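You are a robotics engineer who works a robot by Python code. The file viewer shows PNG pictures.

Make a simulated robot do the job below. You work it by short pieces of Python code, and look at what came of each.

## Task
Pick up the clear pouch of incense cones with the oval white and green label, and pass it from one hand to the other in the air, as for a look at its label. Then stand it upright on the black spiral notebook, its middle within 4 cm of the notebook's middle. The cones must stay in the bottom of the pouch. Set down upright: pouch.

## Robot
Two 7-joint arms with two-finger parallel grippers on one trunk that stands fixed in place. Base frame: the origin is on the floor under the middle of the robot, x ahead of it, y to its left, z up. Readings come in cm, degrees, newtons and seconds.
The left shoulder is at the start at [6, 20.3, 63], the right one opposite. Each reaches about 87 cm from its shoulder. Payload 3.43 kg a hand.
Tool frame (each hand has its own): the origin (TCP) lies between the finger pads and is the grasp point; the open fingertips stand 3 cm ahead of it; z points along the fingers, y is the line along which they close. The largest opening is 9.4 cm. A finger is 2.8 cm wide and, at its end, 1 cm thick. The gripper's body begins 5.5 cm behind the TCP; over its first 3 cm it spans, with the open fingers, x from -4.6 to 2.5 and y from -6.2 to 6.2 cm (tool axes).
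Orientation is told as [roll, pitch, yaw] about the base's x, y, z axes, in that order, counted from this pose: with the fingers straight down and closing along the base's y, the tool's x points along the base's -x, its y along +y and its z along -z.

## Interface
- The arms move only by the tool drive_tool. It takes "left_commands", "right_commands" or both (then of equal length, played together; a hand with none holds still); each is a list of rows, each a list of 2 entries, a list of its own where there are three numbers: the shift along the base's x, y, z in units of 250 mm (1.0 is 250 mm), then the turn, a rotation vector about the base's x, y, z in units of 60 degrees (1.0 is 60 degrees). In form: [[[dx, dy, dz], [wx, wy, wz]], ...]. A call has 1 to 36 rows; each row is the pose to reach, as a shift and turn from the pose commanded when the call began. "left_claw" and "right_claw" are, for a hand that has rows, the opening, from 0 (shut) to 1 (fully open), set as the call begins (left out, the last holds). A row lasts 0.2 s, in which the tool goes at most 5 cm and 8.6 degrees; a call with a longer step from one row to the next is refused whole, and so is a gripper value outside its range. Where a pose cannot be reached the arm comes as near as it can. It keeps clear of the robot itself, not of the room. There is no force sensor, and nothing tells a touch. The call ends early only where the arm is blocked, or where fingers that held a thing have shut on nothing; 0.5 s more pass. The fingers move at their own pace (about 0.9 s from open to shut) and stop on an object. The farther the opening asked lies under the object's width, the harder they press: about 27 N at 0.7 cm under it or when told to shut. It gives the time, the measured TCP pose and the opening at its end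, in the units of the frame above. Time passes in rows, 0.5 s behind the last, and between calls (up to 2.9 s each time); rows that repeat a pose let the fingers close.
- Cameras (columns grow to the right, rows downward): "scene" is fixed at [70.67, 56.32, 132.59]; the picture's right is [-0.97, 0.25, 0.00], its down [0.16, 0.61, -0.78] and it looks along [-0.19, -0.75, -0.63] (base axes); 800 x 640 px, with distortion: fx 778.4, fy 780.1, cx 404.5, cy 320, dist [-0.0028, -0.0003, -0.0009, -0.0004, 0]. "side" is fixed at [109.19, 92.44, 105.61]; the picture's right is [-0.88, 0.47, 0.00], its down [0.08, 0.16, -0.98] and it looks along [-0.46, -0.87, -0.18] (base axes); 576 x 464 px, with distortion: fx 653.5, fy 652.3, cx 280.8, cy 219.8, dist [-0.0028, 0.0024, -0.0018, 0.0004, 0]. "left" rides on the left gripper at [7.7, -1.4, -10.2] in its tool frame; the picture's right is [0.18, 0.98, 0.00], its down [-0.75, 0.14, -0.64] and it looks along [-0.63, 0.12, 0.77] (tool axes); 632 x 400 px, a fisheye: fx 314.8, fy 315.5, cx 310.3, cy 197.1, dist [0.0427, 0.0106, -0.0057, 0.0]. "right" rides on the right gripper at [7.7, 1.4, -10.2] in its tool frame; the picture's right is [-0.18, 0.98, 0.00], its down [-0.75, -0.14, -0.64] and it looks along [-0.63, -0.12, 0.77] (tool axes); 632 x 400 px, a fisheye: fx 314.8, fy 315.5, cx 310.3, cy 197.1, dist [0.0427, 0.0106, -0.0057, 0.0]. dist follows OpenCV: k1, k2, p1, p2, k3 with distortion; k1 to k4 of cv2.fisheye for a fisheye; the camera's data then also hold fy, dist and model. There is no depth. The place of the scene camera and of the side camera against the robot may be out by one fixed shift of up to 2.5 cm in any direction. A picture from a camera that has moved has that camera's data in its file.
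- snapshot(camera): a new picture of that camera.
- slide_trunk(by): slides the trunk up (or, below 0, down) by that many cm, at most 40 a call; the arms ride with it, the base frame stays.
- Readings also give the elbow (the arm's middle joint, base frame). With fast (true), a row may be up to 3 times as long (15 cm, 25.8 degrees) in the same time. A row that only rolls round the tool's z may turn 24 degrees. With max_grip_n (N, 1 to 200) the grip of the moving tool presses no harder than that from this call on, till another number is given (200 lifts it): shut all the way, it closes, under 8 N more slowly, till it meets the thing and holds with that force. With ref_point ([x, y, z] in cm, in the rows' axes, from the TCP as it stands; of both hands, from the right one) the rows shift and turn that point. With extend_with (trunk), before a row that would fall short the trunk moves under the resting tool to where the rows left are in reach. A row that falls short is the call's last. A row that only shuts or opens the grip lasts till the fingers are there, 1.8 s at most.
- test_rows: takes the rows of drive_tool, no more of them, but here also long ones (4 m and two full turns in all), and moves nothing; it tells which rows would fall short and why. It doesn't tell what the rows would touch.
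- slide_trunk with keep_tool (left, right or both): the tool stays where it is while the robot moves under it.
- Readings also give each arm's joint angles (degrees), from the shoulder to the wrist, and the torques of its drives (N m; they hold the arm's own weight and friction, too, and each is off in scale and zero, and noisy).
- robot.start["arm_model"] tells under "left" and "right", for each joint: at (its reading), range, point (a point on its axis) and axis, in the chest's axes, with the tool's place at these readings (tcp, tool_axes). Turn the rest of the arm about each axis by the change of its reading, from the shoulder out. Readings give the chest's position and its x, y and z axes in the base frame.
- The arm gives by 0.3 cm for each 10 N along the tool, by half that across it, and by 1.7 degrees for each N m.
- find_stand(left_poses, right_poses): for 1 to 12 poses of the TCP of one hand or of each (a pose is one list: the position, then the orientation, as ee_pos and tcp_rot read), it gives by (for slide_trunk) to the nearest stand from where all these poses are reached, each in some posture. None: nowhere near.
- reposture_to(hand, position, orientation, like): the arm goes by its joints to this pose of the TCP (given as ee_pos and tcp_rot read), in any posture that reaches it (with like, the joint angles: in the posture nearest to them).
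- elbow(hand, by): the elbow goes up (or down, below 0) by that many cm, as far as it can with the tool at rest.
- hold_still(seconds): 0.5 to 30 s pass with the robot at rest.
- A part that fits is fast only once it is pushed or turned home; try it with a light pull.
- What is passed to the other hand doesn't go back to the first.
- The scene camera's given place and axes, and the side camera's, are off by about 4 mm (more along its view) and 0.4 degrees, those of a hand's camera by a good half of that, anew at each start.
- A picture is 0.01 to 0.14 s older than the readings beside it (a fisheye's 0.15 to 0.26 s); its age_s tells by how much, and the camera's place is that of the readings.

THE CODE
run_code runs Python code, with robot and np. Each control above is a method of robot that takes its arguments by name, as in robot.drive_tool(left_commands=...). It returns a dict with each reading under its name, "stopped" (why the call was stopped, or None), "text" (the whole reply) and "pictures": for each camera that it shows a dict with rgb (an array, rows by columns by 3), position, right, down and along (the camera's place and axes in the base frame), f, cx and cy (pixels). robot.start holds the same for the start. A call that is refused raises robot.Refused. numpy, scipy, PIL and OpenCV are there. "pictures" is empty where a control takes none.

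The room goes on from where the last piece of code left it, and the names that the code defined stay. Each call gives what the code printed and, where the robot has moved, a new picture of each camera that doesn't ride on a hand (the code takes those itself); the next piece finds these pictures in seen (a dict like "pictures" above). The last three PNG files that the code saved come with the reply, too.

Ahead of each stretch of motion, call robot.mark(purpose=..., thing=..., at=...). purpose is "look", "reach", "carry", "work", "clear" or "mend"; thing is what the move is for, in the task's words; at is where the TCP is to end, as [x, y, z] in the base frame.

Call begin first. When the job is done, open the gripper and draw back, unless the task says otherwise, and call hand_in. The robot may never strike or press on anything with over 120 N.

Request:
begin()

```text
The code runs in /workdir/runs/start0.
time_s: 0.0
left_ee_pos: [36.27, 11.61, 91.83]
left_tcp_rot: [0.0, 0.1, 0.0]
left_finger_gap: 9.43
left_joint angles: [-38.8, 9.2, 1.1, 68.7, -17.0, 114.3, 34.5]
left_joint torques: [-2.73, -6.07, 2.21, -5.0, 0.02, 0.07, 0.0]
left_elbow: [13.16, 26.11, 96.27]
right_ee_pos: [34.15, -16.87, 91.77]
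right_tcp_rot: [0.0, 0.1, 0.0]
right_finger_gap: 9.4
right_joint angles: [-28.1, 1.8, 7.9, 74.4, -18.1, 114.8, 30.0]
right_joint torques: [-2.56, -4.76, 1.83, -5.94, -0.03, 0.01, 0.0]
right_elbow: [9.98, -29.29, 96.34]
trunk travel left (down, up): [-18.5, 6.5]
chest position: [0.04, -0.01, 62.97]
chest axes: [[1.0, 0.0, -0.0016], [0.0, 1.0, 0.0002], [0.0016, -0.0002, 1.0]]
at 0 s; pictures: scene, side
```

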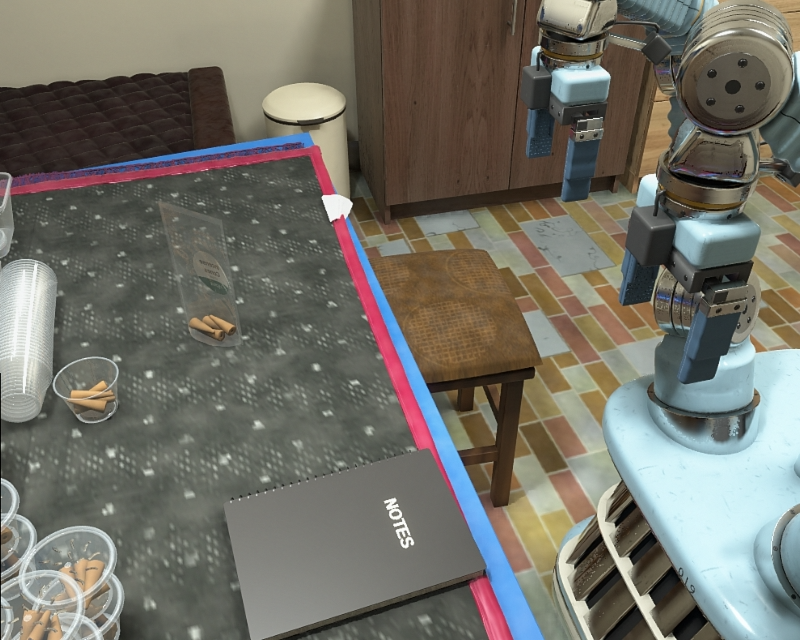

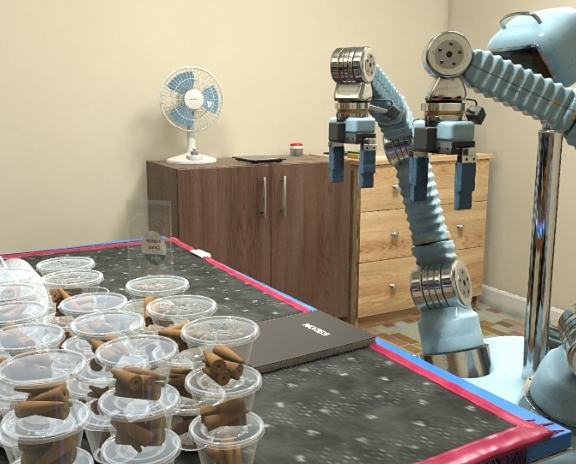

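```python
from PIL import Image
import cv2, json
print(robot.start.keys())
print(json.dumps(robot.start['arm_model'], default=lambda o: np.array(o).tolist()))
P0={}
for c in ['scene','side','left','right']:
    r=robot.snapshot(camera=c)
    P0[c]=r['pictures'][c]
    print(c,{k:(v if k!='rgb' else v.shape) for k,v in P0[c].items()})
def crop(pic,box,s,name):
    im=Image.fromarray(pic['rgb']).crop(box)
    im=im.resize((im.width*s,im.height*s),Image.BICUBIC); im.save(name)
crop(P0['scene'],(130,180,290,370),5,'a.png')
crop(P0['side'],(100,180,220,310),7,'b.png')
im=np.vstack([P0['left']['rgb'],P0['right']['rgb']]); Image.fromarray(im).save('c.png')
```

```text
dict_keys(['stopped', 'text', 'time_s', 'left_ee_pos', 'left_tcp_rot', 'left_finger_gap', 'left_joint angles', 'left_joint torques', 'left_elbow', 'right_ee_pos', 'right_tcp_rot', 'right_finger_gap', 'right_joint angles', 'right_joint torques', 'right_elbow', 'trunk travel left (down, up)', 'chest position', 'chest axes', 'pictures', 'arm_model'])
{"left": {"at": [-38.79, 9.16, 1.11, 68.69, -16.99, 114.34, 34.52], "range": [[-129.0, 129.0], [-84.0, 118.0], [-147.0, 147.0], [2.0, 147.0], [-164.0, 164.0], [-115.0, 115.0], [-172.0, 172.0]], "point": [[5.92, 14.74, -15.09], [5.9, 20.29, 0.11], [7.16, 22.82, 10.01], [12.87, 26.33, 33.37], [19.89, 22.79, 40.75], [36.04, 11.67, 49.66], [36.05, 11.67, 42.66]], "axis": [[-0.0015, 0.3431, 0.9393], [0.6269, 0.7321, -0.2664], [-0.1225, -0.245, -0.9618], [0.6417, 0.7197, -0.2651], [-0.7499, 0.5161, -0.4139], [0.5666, 0.824, 0.001], [-0.002, 0.0002, 1.0]], "slides": [false, false, false, false, false, false, false], "tcp": [36.08, 11.67, 29.16], "tool_axes": [[-1.0, -0.0001, -0.002], [-0.0001, 1.0, -0.0002], [0.002, -0.0002, -1.0]]}, "right": {"at": [-28.09, 1.78, 7.93, 74.39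, -18.08, 114.82, 29.98], "range": [[-129.0, 129.0], [-84.0, 118.0], [-147.0, 147.0], [2.0, 147.0], [-164.0, 164.0], [-115.0, 115.0], [-172.0, 172.0]], "point": [[5.92, -14.72, -15.09], [5.9, -20.27, 0.12], [6.17, -23.66, 9.84], [9.74, -29.5, 33.15], [17.0, -26.61, 40.58], [33.92, -16.85, 49.65], [33.93, -16.85, 42.65]], "axis": [[0.0015, 0.3427, -0.9394], [-0.4713, 0.8288, 0.3016], [0.0259, -0.3288, 0.944], [-0.5884, 0.7584, 0.2803], [0.7853, 0.4535, 0.4215], [-0.4996, 0.8663, -0.0012], [0.0021, -0.0001, -1.0]], "slides": [false, false, false, false, false, false, false], "tcp": [33.96, -16.85, 29.15], "tool_axes": [[-1.0, 0.0001, -0.0021], [0.0001, 1.0, -0.0001], [0.0021, -0.0001, -1.0]]}}
scene {'position': array([ 70.67,  56.32, 132.59]), 'right': array([-0.9681,  0.2507,  0.    ]), 'down': array([ 0.1577,  0.6089, -0.7774]), 'along': array([-0.1949, -0.7526, -0.629 ]), 'f': 778.4, 'cx': 404.5, 'cy': 320.0, 'fy': 780.1, 'dist': array([-0.0028, -0.0003, -0.0009, -0.0004,  0.    ]), 'model': 'radial', 'age_s': 0.099, 'rgb': (640, 800, 3)}
side {'position': array([109.19,  92.44, 105.61]), 'right': array([-0.8823,  0.4706,  0.    ]), 'down': array([ 0.0833,  0.1561, -0.9842]), 'along': array([-0.4632, -0.8684, -0.1769]), 'f': 653.5, 'cx': 280.8, 'cy': 219.8, 'fy': 652.3, 'dist': array([-0.0028,  0.0024, -0.0018,  0.0004,  0.    ]), 'model': 'radial', 'age_s': 0.046, 'rgb': (464, 576, 3)}
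left {'position': array([ 28.61,  10.21, 102.26]), 'right': array([-1.849e-01,  9.828e-01,  5.000e-04]), 'down': array([0.7538, 0.1414, 0.6417]), 'along': array([ 0.6306,  0.1189, -0.767 ]), 'f': 314.8, 'cx': 310.3, 'cy': 197.1, 'fy': 315.5, 'dist': array([ 0.0427,  0.0106, -0.0057,  0.    ]), 'model': 'fisheye', 'age_s': 0.202, 'rgb': (400, 632, 3)}
right {'position': array([ 26.52, -15.5 , 101.97]), 'right': array([0.1838, 0.983 , 0.0013]), 'down': array([ 0.7546, -0.142 ,  0.6406]), 'along': array([ 0.6299, -0.1167, -0.7679]), 'f': 314.8, 'cx': 310.3, 'cy': 197.1, 'fy': 315.5, 'dist': array([ 0.0427,  0.0106, -0.0057,  0.    ]), 'model': 'fisheye', 'age_s': 0.183, 'rgb': (400, 632, 3)}
at 0 s; pictures: a.png, b.png, c.png
```

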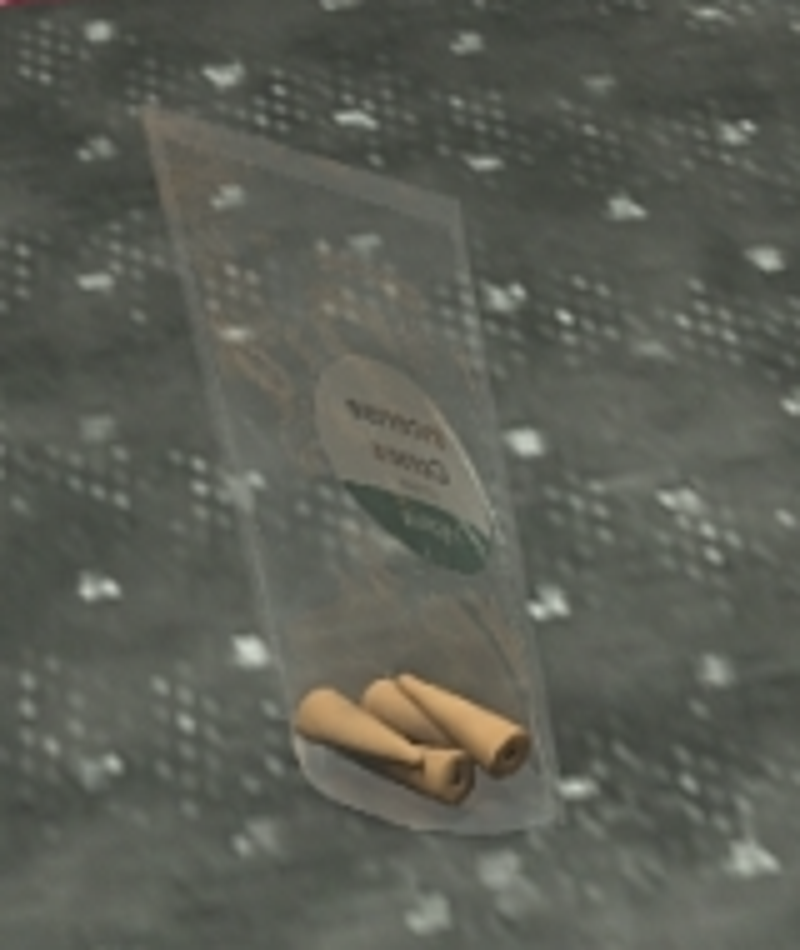

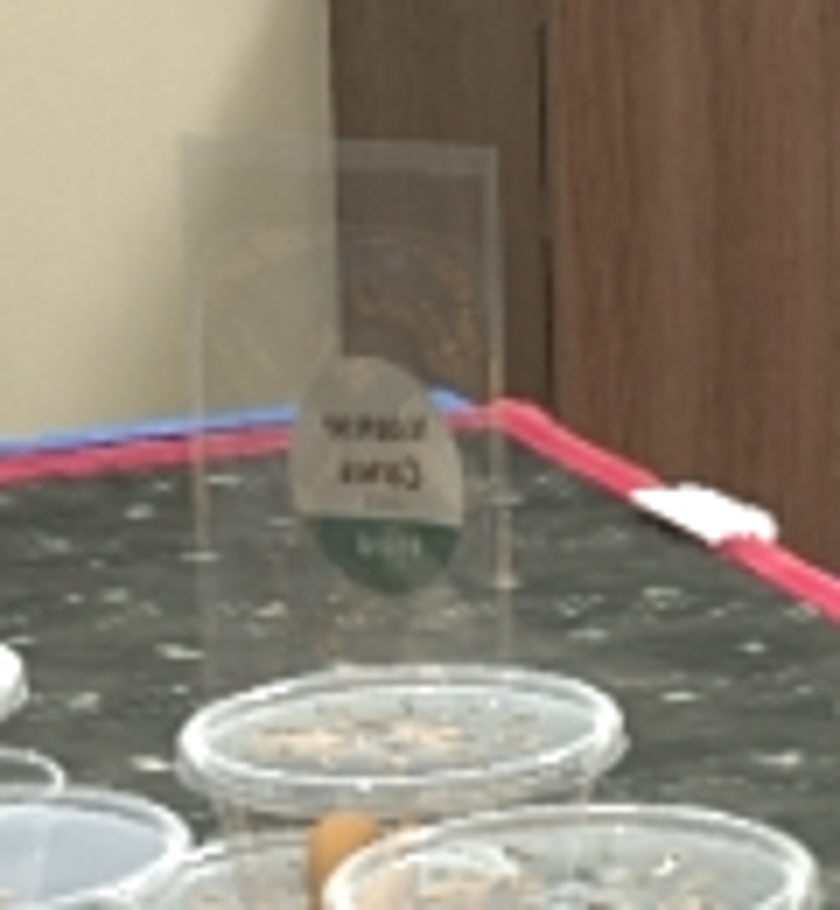

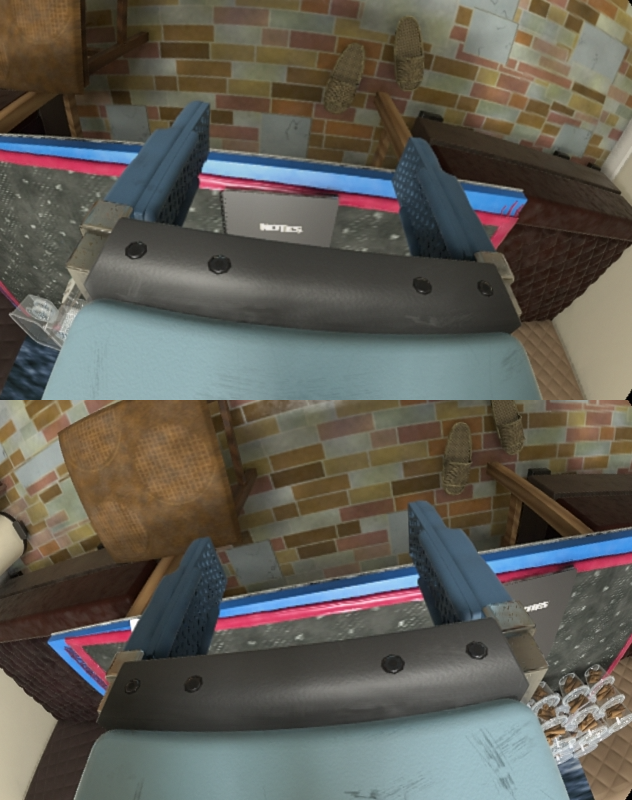

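```python
from scipy.spatial.transform import Rotation as Rot, Slerp
np.set_printoptions(precision=2,suppress=True)
def KD(p):
    return np.array([[p['f'],0,p['cx']],[0,p['fy'],p['cy']],[0,0,1.]]),np.array(p['dist'],float)
def Rc(p): return np.array([p['right'],p['down'],p['along']]).T
def ray(p,uv):
    K,D=KD(p); a=np.array([[uv]],float)
    n=(cv2.fisheye.undistortPoints(a,K,D) if p['model']=='fisheye' else cv2.undistortPoints(a,K,D))[0,0]
    d=Rc(p)@np.array([n[0],n[1],1]); return np.array(p['position'],float),d/np.linalg.norm(d)
def proj(p,X):
    K,D=KD(p); X=np.atleast_2d(np.array(X,float)); c=(X-p['position'])@Rc(p)
    if p['model']=='fisheye': return cv2.fisheye.projectPoints(c[None],np.zeros(3),np.zeros(3),K,D)[0][0]
    return cv2.projectPoints(c,np.zeros(3),np.zeros(3),K,D)[0][:,0]
def tri(*obs):
    A=np.zeros((3,3));b=np.zeros(3);rs=[ray(p,uv) for p,uv in obs]
    for o,d in rs:
        M=np.eye(3)-np.outer(d,d);A+=M;b+=M@o
    X=np.linalg.solve(A,b)
    return X,np.array([np.linalg.norm(np.cross(X-o,d)) for o,d in rs])
def onz(p,uv,z):
    o,d=ray(p,uv);return o+d*(z-o[2])/d[2]
S,D_=P0['scene'],P0['side']
print('TL',tri((S,(130+143/5,180+107/5)),(D_,(100+181/7,180+134/7))))
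print('TR',tri((S,(130+460/5,180+200/5)),(D_,(100+498/7,180+148/7))))
print('label top',tri((S,(130+350/5,180+355/5)),(D_,(100+360/7,180+355/7))))
print('label bot',tri((S,(130+465/5,180+574/5)),(D_,(100+395/7,180+595/7))))
crop(S,(200,420,520,640),4,'a.png')
crop(D_,(220,280,420,400),6,'b.png')
crop(P0['left'],(190,150,400,260),6,'c.png')
```

```text
TL (array([ 78.47, -24.59,  88.09]), array([0.29, 0.29]))
TR (array([ 71.85, -18.84,  88.05]), array([0.26, 0.26]))
label top (array([ 74.84, -21.91,  82.45]), array([0.14, 0.14]))
label bot (array([ 73.5 , -22.89,  75.42]), array([0.52, 0.52]))
at 0 s; pictures: a.png, b.png, c.png
```

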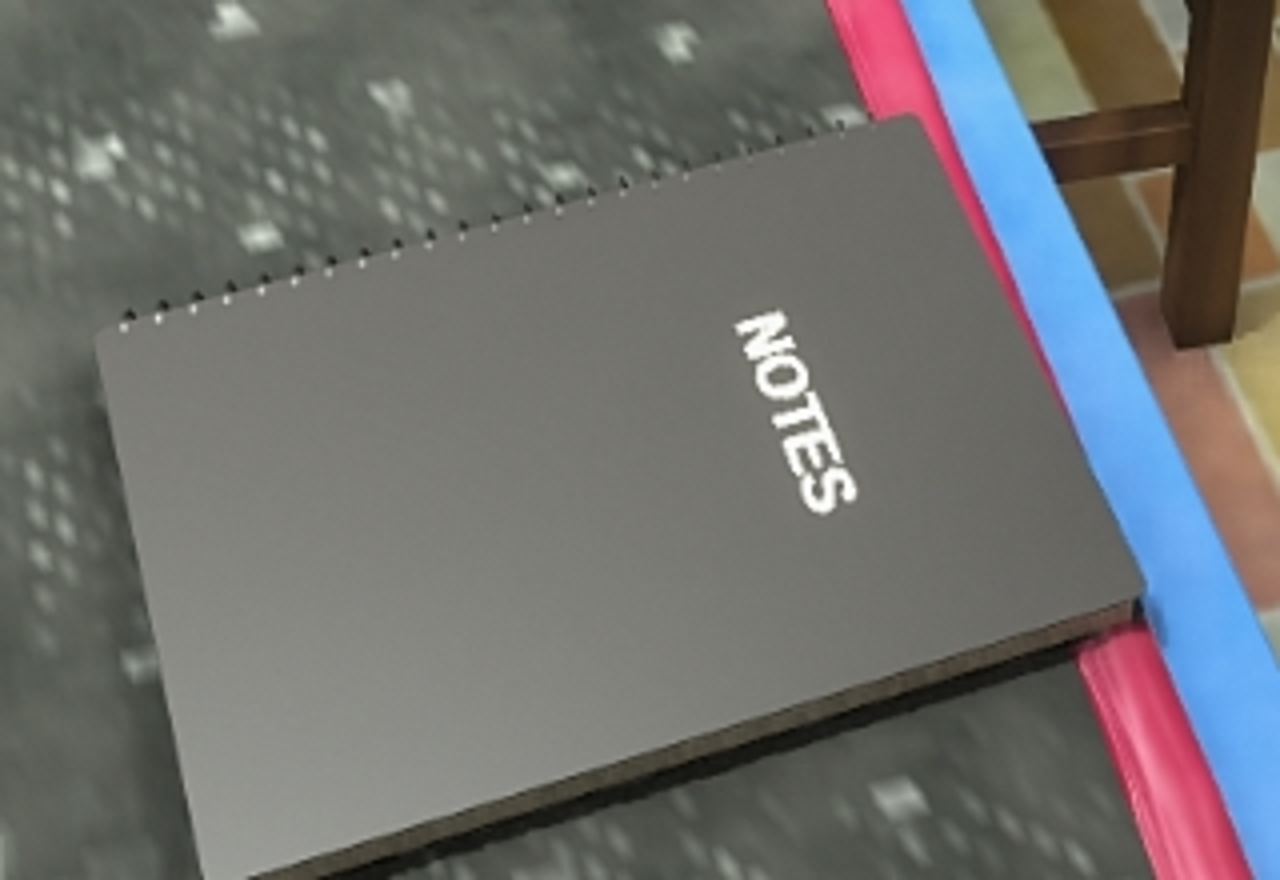

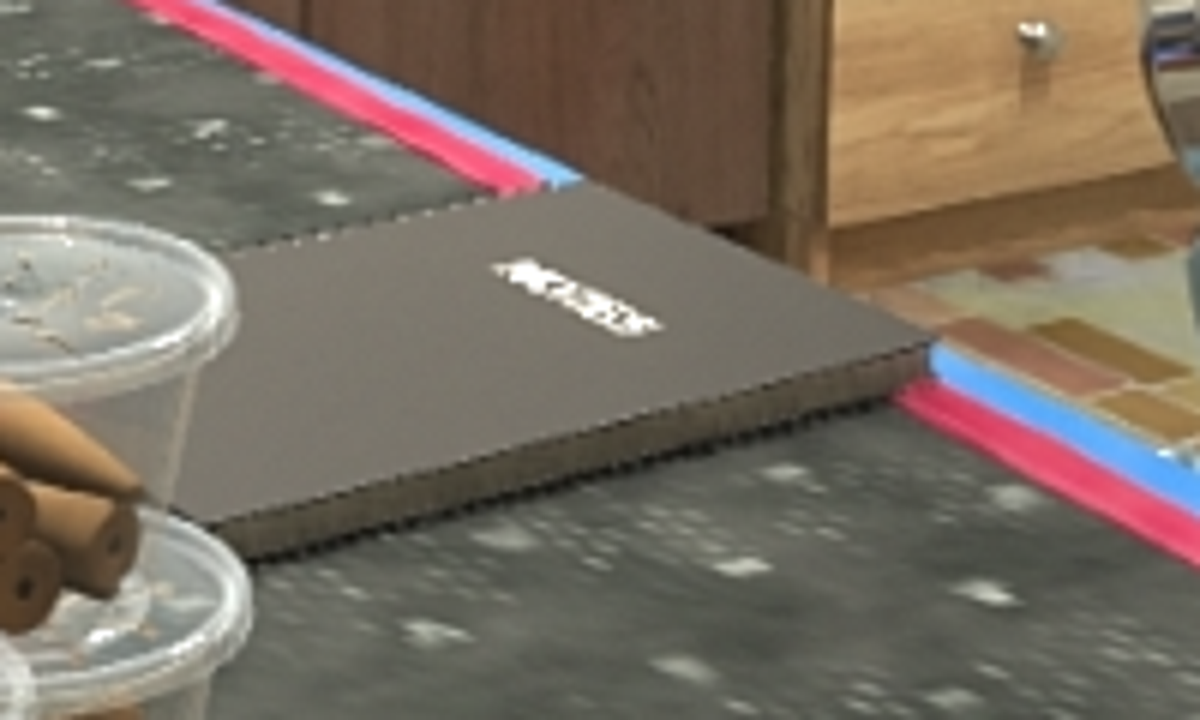

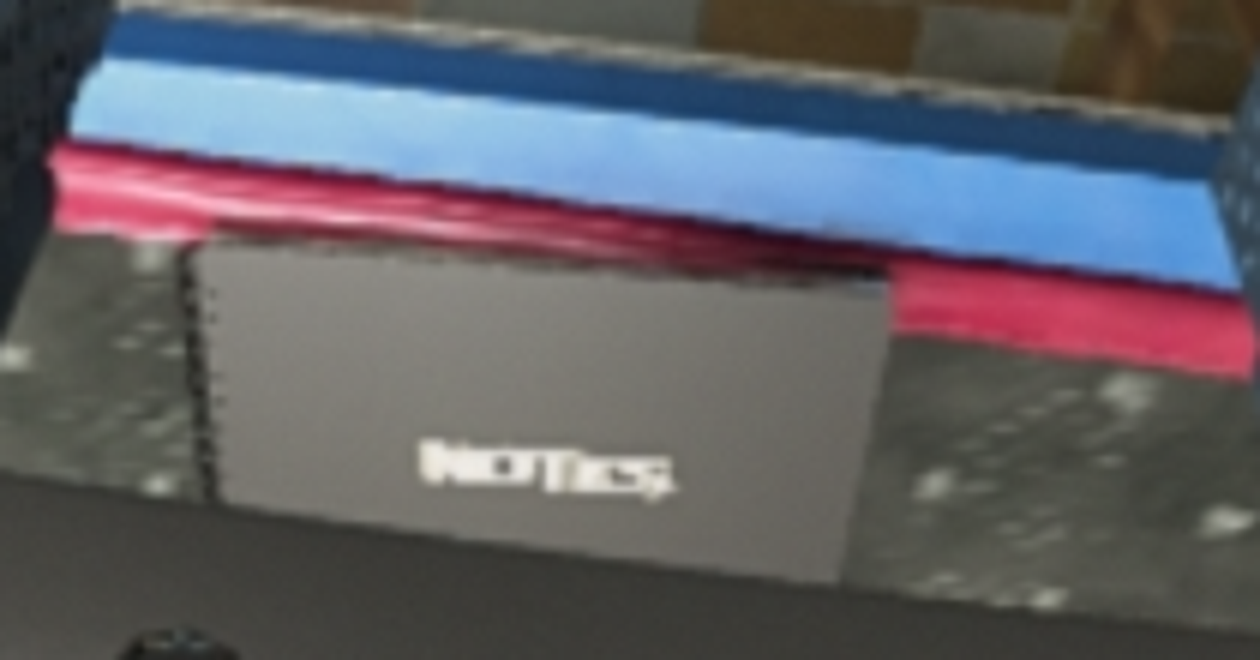

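```python
L0,R0=P0['left'],P0['right']
nA=dict(S=(200+917/4,420+113/4),D=(220+587/6,280+180/6),L=(190+197/6,150+246/6))
nB=dict(S=(200+1146/4,420+592/4),D=(220+936/6,280+340/6),L=(190+892/6,150+290/6))
nT=dict(S=(200+795/4,420+412/4),D=(220+577/6,280+297/6),L=(190+547/6,150+470/6))
for n in (nA,nB,nT):
    print(tri((S,n['S']),(D_,n['D'])),tri((S,n['S']),(L0,n['L'])),tri((D_,n['D']),(L0,n['L'])))
R_base=np.diag([-1.,1,-1])
def Rtool(rpy): return Rot.from_euler('xyz',rpy,degrees=True).as_matrix()@R_base
def rpy_of(R): return Rot.from_matrix(R@R_base).as_euler('xyz',degrees=True)
def fingerpts(st,h):
    p=np.array(st[h+'_ee_pos']);R=Rtool(st[h+'_tcp_rot']);g=st[h+'_finger_gap']/2
    return np.array([p+R@np.array([x,s*y,3]) for s in(1,-1) for x,y in((-1.4,g),(1.4,g),(1.4,g+1),(-1.4,g+1))])
def over(pic,box,s,name,pts,lines=()):
    im=Image.fromarray(pic['rgb']).crop(box)
    im=np.array(im.resize((im.width*s,im.height*s),Image.BICUBIC))
    f=lambda X:((proj(pic,X)+0.5-np.array(box[:2]))*s).round().astype(int)
    if len(pts):
        for u in f(pts): cv2.circle(im,tuple(int(a) for a in u),3,(255,0,0),-1)
    for l in lines: cv2.polylines(im,[f(l)],False,(0,255,0),1)
    if name: Image.fromarray(im).save(name)
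    return im
fp=np.vstack([fingerpts(robot.start,'left'),fingerpts(robot.start,'right')])
over(S,(500,100,780,400),4,'a.png',fp)
over(D_,(310,110,500,230),6,'b.png',fp)
crop(R0,(0,100,632,400),2,'c.png')
```

```text
(array([54.85,  4.24, 71.76]), array([0.34, 0.34])) (array([54.65,  4.03, 71.58]), array([0.29, 0.29])) (array([54.88,  3.76, 71.7 ]), array([0.07, 0.07]))
(array([53.85, 19.1 , 71.82]), array([0.42, 0.42])) (array([53.5 , 18.82, 71.19]), array([0.22, 0.22])) (array([53.61, 18.44, 71.56]), array([0.24, 0.24]))
(array([60.21, 12.58, 71.93]), array([0.34, 0.34])) (array([60.  , 12.23, 71.47]), array([0.27, 0.27])) (array([60.1 , 11.95, 71.75]), array([0.11, 0.11]))
at 0 s; pictures: a.png, b.png, c.png
```

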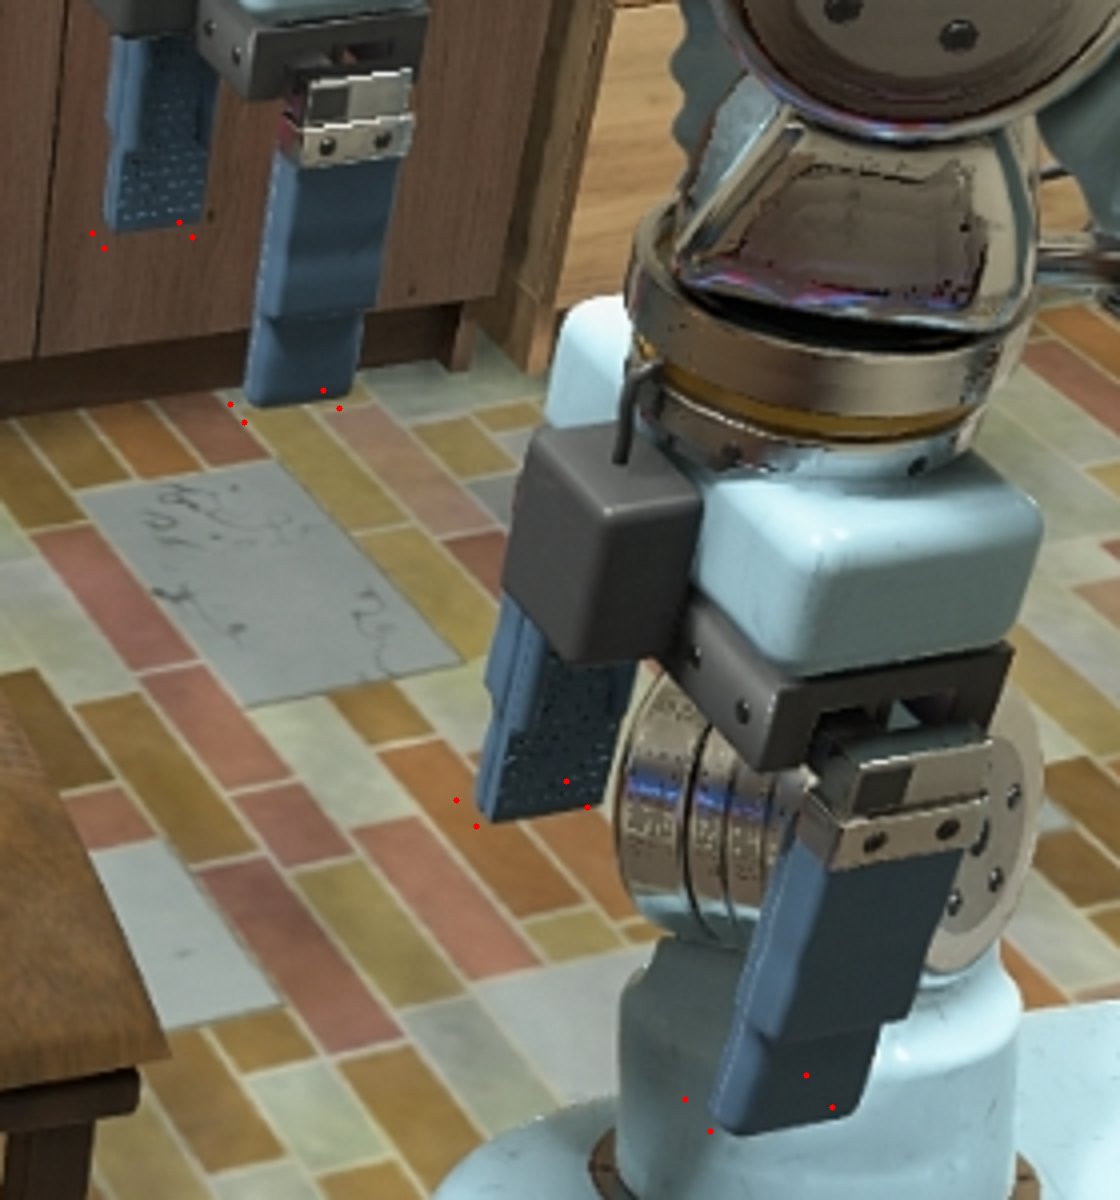

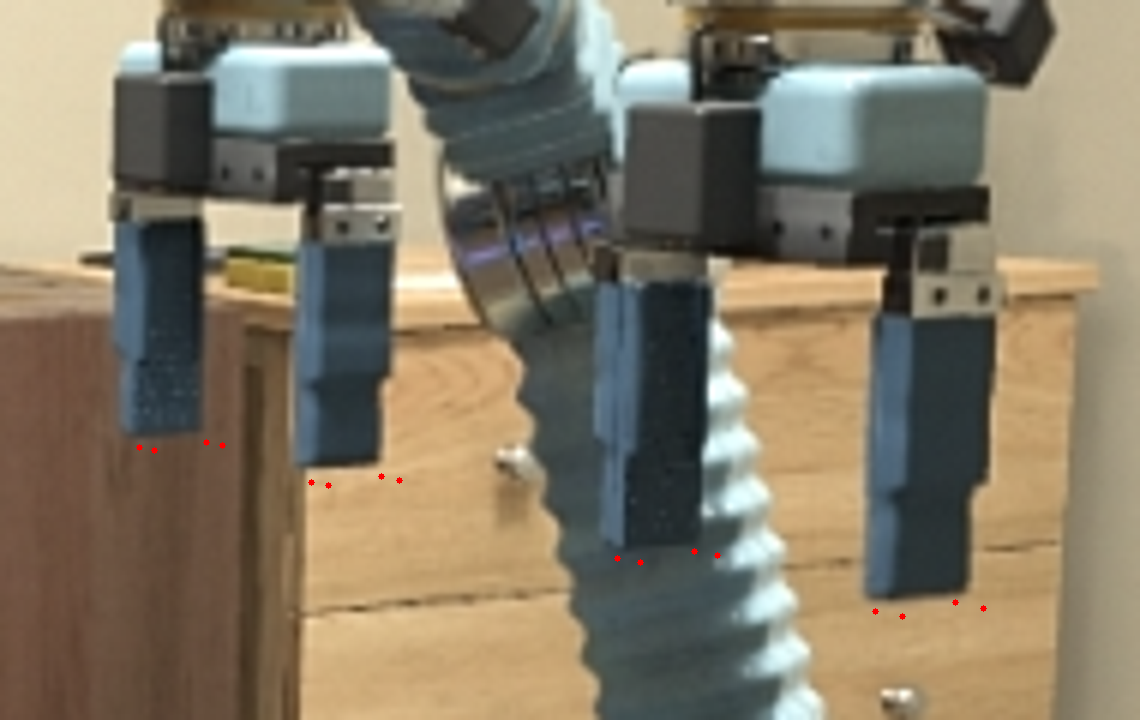

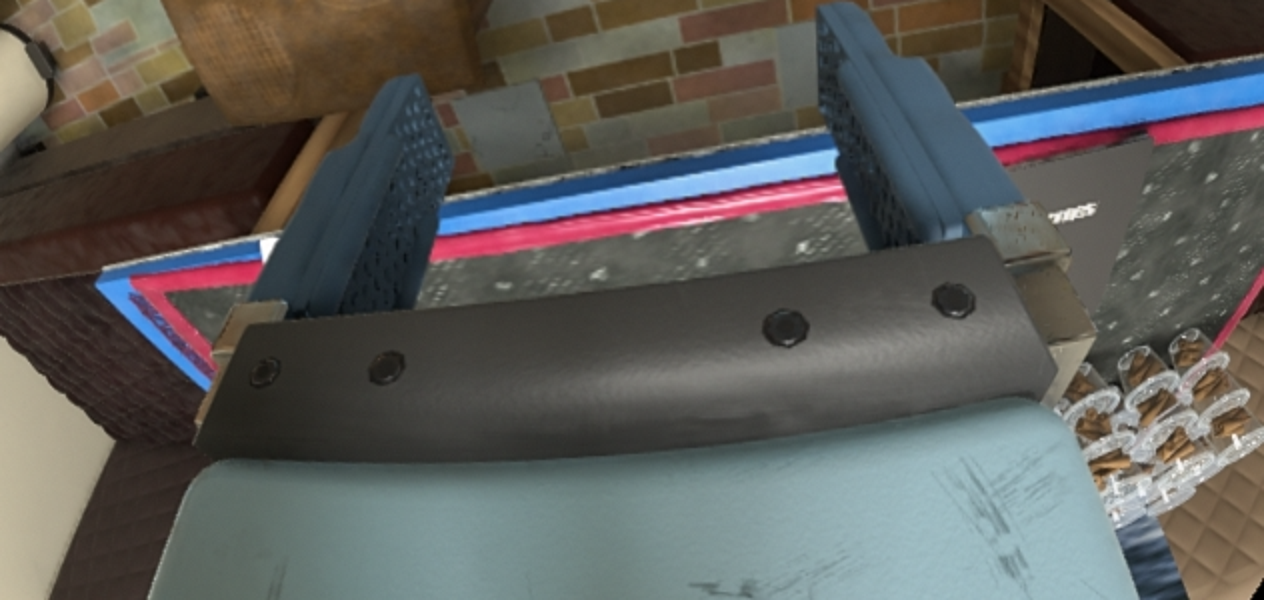

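```python
from scipy.optimize import least_squares
def px(box,s,u,v): return (box[0]+u/s-0.5,box[1]+v/s-0.5)
bS=(500,100);bD=(310,110)
# known points: middle of the visible bottom edges of the fingertips
def tipmid(st,h,s,y):
    p=np.array(st[h+'_ee_pos']);R=Rtool(st[h+'_tcp_rot']);g=st[h+'_finger_gap']/2
    return p+R@np.array([0,s*(g+y),3])
st=robot.start
known=[(tipmid(st,'left',1,1),px(bS,4,793,1126),px(bD,6,930,596)),
(tipmid(st,'left',-1,0),px(bS,4,545,815),px(bD,6,662,546)),
(tipmid(st,'right',1,1),px(bS,4,303,403),px(bD,6,348,465)),
(tipmid(st,'right',-1,0),px(bS,4,160,228),px(bD,6,167,435))]
h=lambda t:(t[0]-.5,t[1]-.5)
shared=[{k:h(v) for k,v in n.items()} for n in (nA,nB,nT)]
shared[1]['R']=px((0,100),2,1153,138)
shared+= [dict(S=px((130,180),5,143,107),D=px((100,180),7,181,134)),dict(S=px((130,180),5,460,200),D=px((100,180),7,498,148)),
 dict(S=(309,131.5),R=px((0,100),2,97,283))]
cams0=dict(S=S,D=D_,L=L0,R=R0)
def adj(p,v):
    q=dict(p);R=Rot.from_rotvec(np.radians(v[3:6])).as_matrix()
    q['position']=p['position']+v[:3]
    for k in('right','down','along'): q[k]=R@p[k]
    return q
def mk(x):
    sh=np.r_[x[24:27],0,0,0]
    return {k:adj(cams0[k],x[6*i:6*i+6]+(sh if i<2 else 0)) for i,k in enumerate('SDLR')}
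X0=np.array([tri(*[(cams0[k],v) for k,v in n.items()])[0] for n in shared])
def res(x):
    c=mk(x);r=[]
    for X,a,b in known: r+=list((proj(c['S'],X)[0]-a)/0.7)+list((proj(c['D'],X)[0]-b)/0.7)
    for n,X in zip(shared,x[27:].reshape(-1,3)):
        for k,v in n.items(): r+=list((proj(c[k],X)[0]-v)/0.7)
    r+=list(x[:12]/0.3)+list(x[12:24]/0.17)+list(x[24:27]/1.2)
    return np.array(r)
sol=least_squares(res,np.r_[np.zeros(27),X0.ravel()])
print(sol.x[:24].reshape(4,6),sol.x[24:27]);print(sol.x[27:].reshape(-1,3));print(sol.fun[:-27])
C=mk(sol.x); corr={'scene':sol.x[:6]+np.r_[sol.x[24:27],0,0,0],'side':sol.x[6:12]+np.r_[sol.x[24:27],0,0,0]}
Sx,Dx=C['S'],C['D']
X=sol.x[27:].reshape(-1,3)
zn=X[:3,2].mean()
nC=onz(Sx,px((200,420),4,93,333),zn);print('nC',nC,'centre',(nC+X[1])/2)
TL,TR=X[3],X[4]
print('width',np.linalg.norm(TL-TR),'dir',np.degrees(np.arctan2(*(TL-TR)[1::-1])),'mid',(TL+TR)/2)
for z in (69,69.5,70,70.5,71): print(z,onz(Sx,px((130,180),5,556,822),z),onz(Sx,px((130,180),5,295,742),z),onz(Sx,px((130,180),5,370,820),z))
```

```text
[[ 0.05 -0.22 -0.03  0.24 -0.18  0.2 ]
 [-0.09  0.16 -0.01  0.08  0.12 -0.15]
 [ 0.02  0.18 -0.1   0.14  0.04  0.04]
 [ 0.02 -0.11  0.08 -0.21 -0.05 -0.04]] [-0.72 -0.93 -0.6 ]
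[[ 54.56   4.12  71.65]
 [ 53.38  18.71  71.51]
 [ 59.78  12.26  71.69]
 [ 77.93 -24.04  87.83]
 [ 71.41 -18.4   87.81]
 [ 54.73 -74.2   69.84]]
[-0.14  0.25 -0.29  0.12  0.75 -0.15  0.08 -0.57  0.1   0.25 -0.53  0.69
 -0.73 -0.14  0.5  -0.33 -0.29 -0.36 -0.51 -0.44  0.84 -0.7   0.05 -0.05
  1.2   0.54 -0.75  0.89 -0.24 -0.06 -0.1  -0.27 -0.23  0.03  0.51 -0.27
 -0.09 -0.07  0.15  0.12  0.15  0.1  -0.25 -0.18  0.13  0.57 -0.47  0.51]
nC [75.42  5.88 71.62] centre [64.4  12.3  71.57]
width 8.622208679224416 dir -40.8776929334088 mid [ 74.67 -21.22  87.82]
69 [ 71.78 -20.06  69.  ] [ 77.89 -24.8   69.  ] [ 76.22 -21.28  69.  ]
69.5 [ 71.76 -19.46  69.5 ] [ 77.83 -24.17  69.5 ] [ 76.17 -20.67  69.5 ]
70 [ 71.75 -18.86  70.  ] [ 77.77 -23.53  70.  ] [ 76.12 -20.06  70.  ]
70.5 [ 71.73 -18.26  70.5 ] [ 77.7 -22.9  70.5] [ 76.07 -19.45  70.5 ]
71 [ 71.72 -17.67  71.  ] [ 77.64 -22.26  71.  ] [ 76.02 -18.85  71.  ]
at 0 s; pictures: none, as the robot has not moved
```

```python
from scipy.interpolate import CubicSpline, PchipInterpolator
def Rh(yaw,dip): return Rtool([0,-(90-dip),yaw])
cmd={h_:(np.array(robot.start[h_+'_ee_pos'],float),Rtool([0,0,0])) for h_ in('left','right')}
def ease(t): return 0.5*t+0.5*(3*t*t-2*t**3)
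def bez(P,t):
    P=[np.array(p,float) for p in P]
    while len(P)>1: P=[(1-t)*a+t*b for a,b in zip(P[:-1],P[1:])]
    return P[0]
def path(start,ctrl,R1,n,r0=0,r1=1):
    p0,R0_=start; rv=Rot.from_matrix(R1@R0_.T).as_rotvec(); out=[]
    for i in range(1,n+1):
        t=i/n; s=ease(np.clip((t-r0)/(r1-r0),0,1))
        out.append((bez([p0]+list(ctrl),0.25*t+0.75*(3*t*t-2*t**3)),Rot.from_rotvec(rv*s).as_matrix()@R0_))
    return out
def rows(hand,poses):
    p0,R0_=cmd[hand]
    return [[((p-p0)/25).tolist(),(Rot.from_matrix(R@R0_.T).as_rotvec(degrees=True)/60).tolist()] for p,R in poses]
def steps(hand,poses):
    q=[cmd[hand]]+poses
    return max(np.linalg.norm(a[0]-b[0]) for a,b in zip(q[:-1],q[1:])),max(np.degrees(Rot.from_matrix(a[1]@b[1].T).magnitude()) for a,b in zip(q[:-1],q[1:]))
def drive(left=None,right=None,**kw):
    global last
    a={}
    if left: a['left_commands']=rows('left',left)
    if right: a['right_commands']=rows('right',right)
    last=robot.drive_tool(**a,**kw)
    if left: cmd['left']=left[-1]
    if right: cmd['right']=right[-1]
    print(last['text']); return last
u=np.array([np.cos(np.radians(-41)),np.sin(np.radians(-41)),0])
edge=np.array([71.41,-18.40,85.6])
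Rg=Rh(-41,10);print(Rg)
pre=edge+1.8*u-9.5*Rg[:,2]
p1=path(cmd['left'],[pre],Rg,16)
print(pre,steps('left',p1))
seq=p1+[(edge+1.8*u,Rg),(edge+1.3*u+[0,0,4],Rg),(np.array([60,-2.,91]),Rh(-90,10)),(np.array([60,8.,92.5]),Rh(-90,10)),(np.array([48,26.,94]),Rh(-50,35))]
print(robot.test_rows(left_commands=rows('left',seq))['text'])
p2=path(cmd['right'],[[60,-17,88.5]],Rh(90,10),20)
print(steps('right',p2))
seq=p2+[(np.array([60,-7,87.]),Rh(90,10)),(np.array([63,10,87.]),Rh(65,10)),(np.array([63,10,83.]),Rh(65,10))]
print(robot.test_rows(right_commands=rows('right',seq))['text'])
```

```text
[[-0.13  0.66  0.74]
 [ 0.11  0.75 -0.65]
 [-0.98  0.   -0.17]]
[ 65.71 -13.44  87.25] (np.float64(3.330921996442746), np.float64(6.876703071013713))
every row is in reach
(np.float64(1.7864870821176042), np.float64(7.135980521450629))
every row is in reach
at 0 s; pictures: scene, side
```

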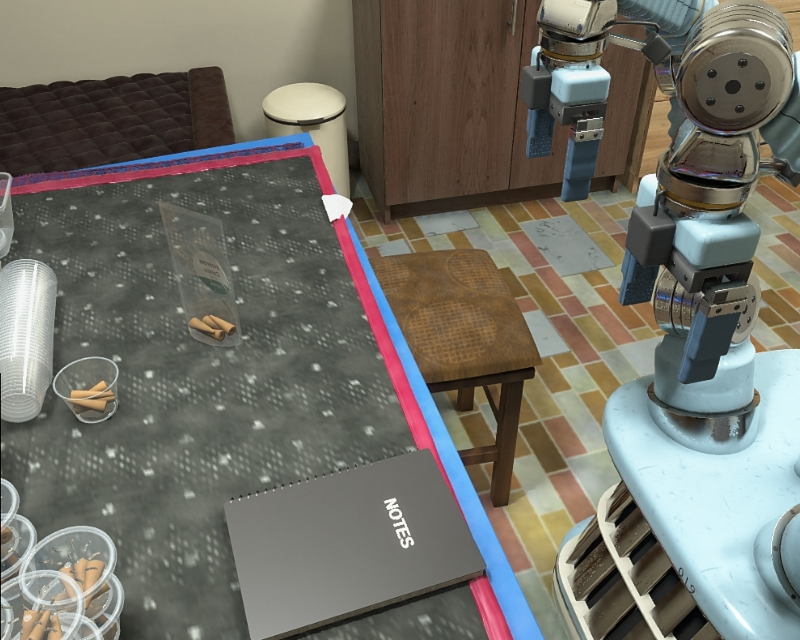

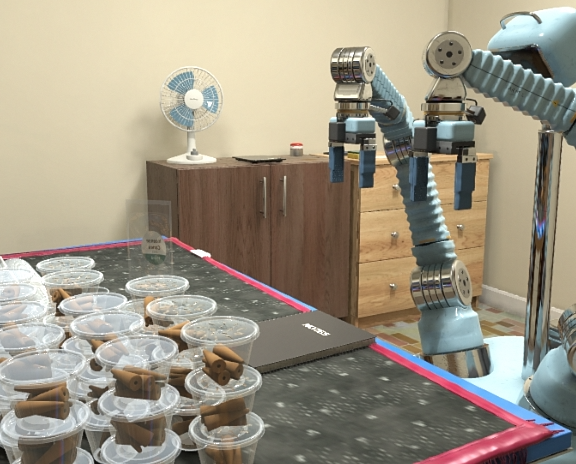

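```python
pre[2]=86.3
robot.mark(purpose='reach',thing='clear pouch of incense cones',at=[72.8,-19.6,85.6])
drive(left=path(cmd['left'],[pre],Rg,15),left_claw=0.6)
def snap(c):
    p=robot.snapshot(camera=c)['pictures'][c]
    return adj(p,corr[c]) if c in corr else p
L1=snap('left')
n_=np.array([-u[1],u[0],0])
outl=np.array([TR,TL,[TL[0],TL[1],70],[TR[0],TR[1],70],TR])
over(L1,(0,0,632,400),2,'a.png',fingerpts(last,'left'),[outl])
crop(L1,(200,0,440,300),4,'b.png')
```

```text
time_s: 4.2
left_ee_pos: [65.63, -13.56, 86.61]
left_tcp_rot: [0.2, -79.8, -41.1]
left_finger_gap: 5.6
left_joint angles: [-25.7, 33.6, 11.1, 77.9, -31.2, 2.1, 8.6]
left_joint torques: [-5.24, -15.6, 3.49, -6.77, 0.03, -0.95, 0.04]
left_elbow: [25.56, 19.85, 91.42]
right_ee_pos: [34.14, -16.9, 91.73]
right_tcp_rot: [0.1, 0.1, 0.0]
right_finger_gap: 9.4
right_joint angles: [-28.1, 1.7, 7.9, 74.5, -18.0, 114.8, 30.0]
right_joint torques: [-2.53, -4.65, 1.85, -5.93, -0.03, 0.0, 0.02]
right_elbow: [9.59, -29.32, 96.17]
left joints allow a turn about the tool's z of: [220.0, -270.0]
trunk travel left (down, up): [-18.5, 6.5]
chest position: [0.07, -0.04, 62.97]
chest axes: [[1.0, 0.0, -0.0021], [0.0, 1.0, 0.0006], [0.0021, -0.0006, 1.0]]
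at 4 s; pictures: scene, side, a.png, b.png
```

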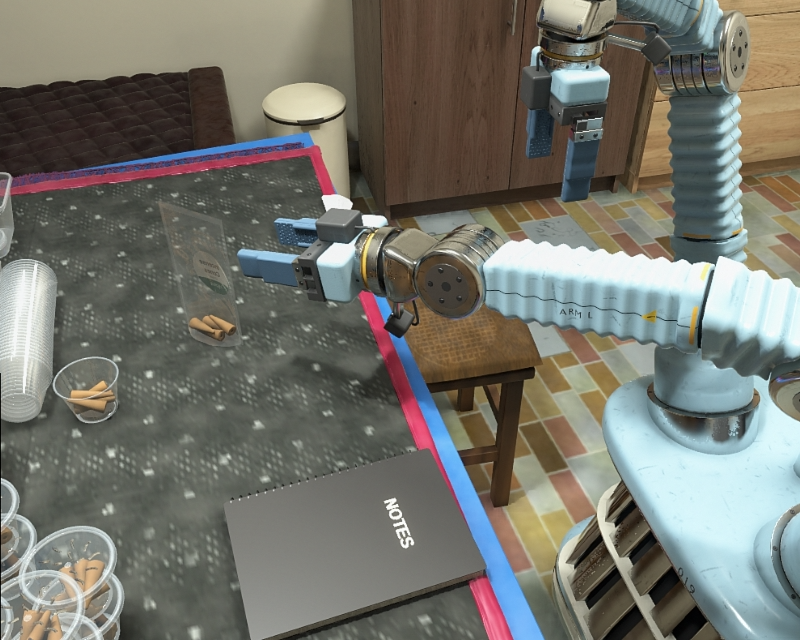

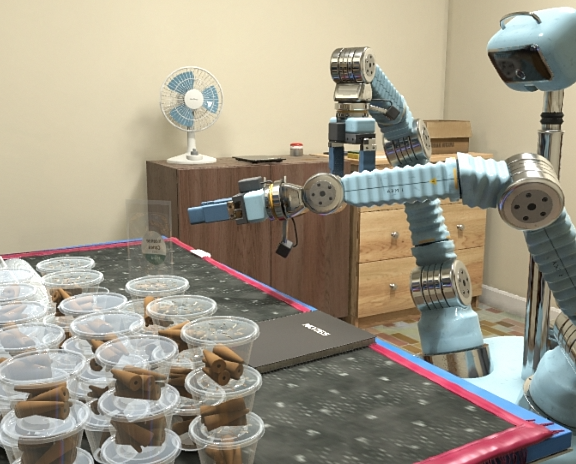

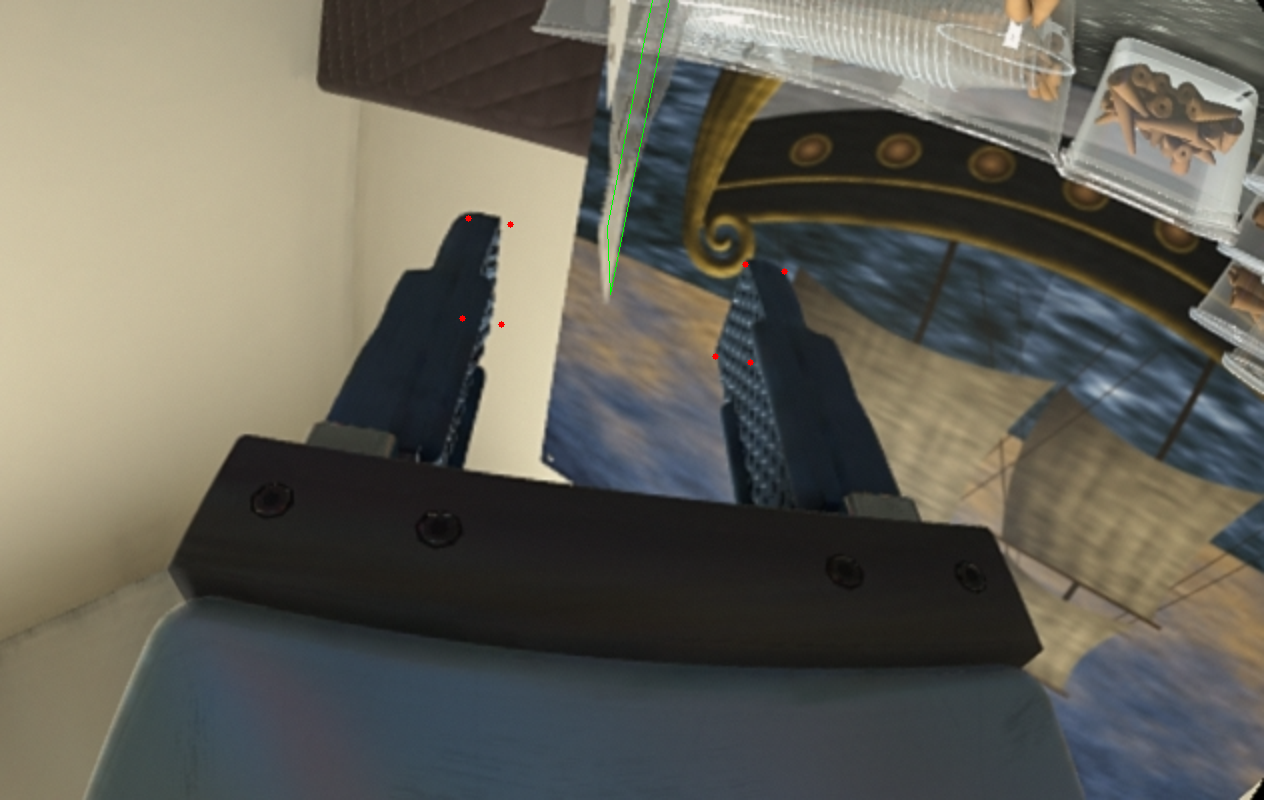

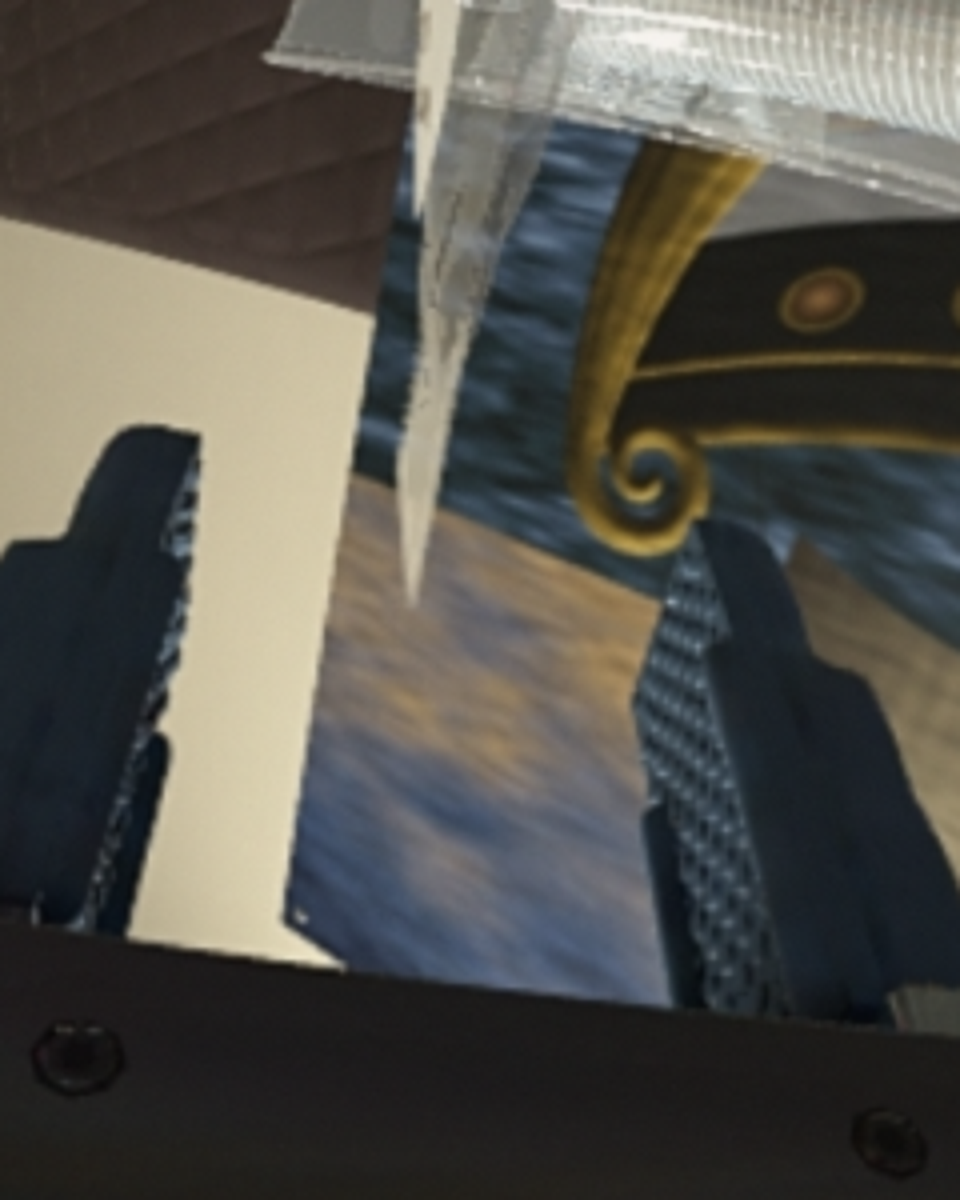

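```python
off=np.array(last['left_ee_pos'])-cmd['left'][0]
g=edge+0.5*u; g[2]=86.0
robot.mark(purpose='reach',thing='clear pouch of incense cones',at=g.round(1).tolist())
drive(left=path(cmd['left'],[g-off],Rg,5))
pm=np.array(last['left_ee_pos']);print('lateral',(pm-edge)@n_,'in',(pm-edge)@u)
if abs((pm-edge)@n_)<0.3:
    drive(left=[cmd['left']],left_claw=0,max_grip_n=15)
L2=snap('left');S2=snap('scene');D2=snap('side')
over(L2,(0,0,632,400),2,'a.png',[],[outl])
over(S2,(130,170,330,370),5,'b.png',outl)
over(D2,(100,180,240,310),7,'c.png',outl)
```

```text
time_s: 5.6
left_ee_pos: [71.87, -18.67, 85.9]
left_tcp_rot: [0.1, -79.6, -41.3]
left_finger_gap: 5.6
left_joint angles: [-25.0, 51.1, 19.5, 51.8, -32.5, 12.7, 2.0]
left_joint torques: [-6.39, -19.69, 3.64, -6.07, -0.04, -1.09, 0.03]
left_elbow: [31.69, 14.04, 85.51]
right_ee_pos: [34.14, -16.92, 91.73]
right_tcp_rot: [0.1, 0.1, 0.0]
right_finger_gap: 9.4
right_joint angles: [-28.1, 1.7, 8.0, 74.5, -18.1, 114.8, 30.1]
right_joint torques: [-2.45, -4.78, 1.83, -6.03, 0.05, 0.04, -0.01]
right_elbow: [9.59, -29.32, 96.17]
left joints allow a turn about the tool's z of: [200.0, -240.0]
trunk travel left (down, up): [-18.5, 6.5]
chest position: [0.09, -0.05, 62.97]
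chest axes: [[1.0, 0.0001, -0.0024], [-0.0001, 1.0, 0.0009], [0.0024, -0.0009, 1.0]]
lateral 0.09801556667548775 in 0.5243023447299201
time_s: 8.1
left_ee_pos: [71.87, -18.63, 85.91]
left_tcp_rot: [-0.4, -79.9, -40.7]
left_finger_gap: 0.75
left_joint angles: [-24.9, 51.0, 19.4, 52.1, -32.4, 12.1, 2.1]
left_joint torques: [-5.5, -18.33, 3.67, -5.4, 0.0, -0.83, -0.01]
left_elbow: [31.79, 14.22, 85.51]
right_ee_pos: [34.14, -16.92, 91.73]
right_tcp_rot: [0.1, 0.1, 0.0]
right_finger_gap: 9.4
right_joint angles: [-28.1, 1.7, 8.0, 74.5, -18.0, 114.8, 30.0]
right_joint torques: [-2.55, -4.72, 1.86, -5.86, -0.02, 0.01, 0.02]
right_elbow: [9.59, -29.32, 96.17]
left joints allow a turn about the tool's z of: [200.0, -240.0]
trunk travel left (down, up): [-18.5, 6.5]
chest position: [0.08, -0.05, 62.97]
chest axes: [[1.0, 0.0, -0.0022], [0.0, 1.0, 0.0008], [0.0022, -0.0008, 1.0]]
at 8 s; pictures: scene, side, a.png, b.png, c.png
```

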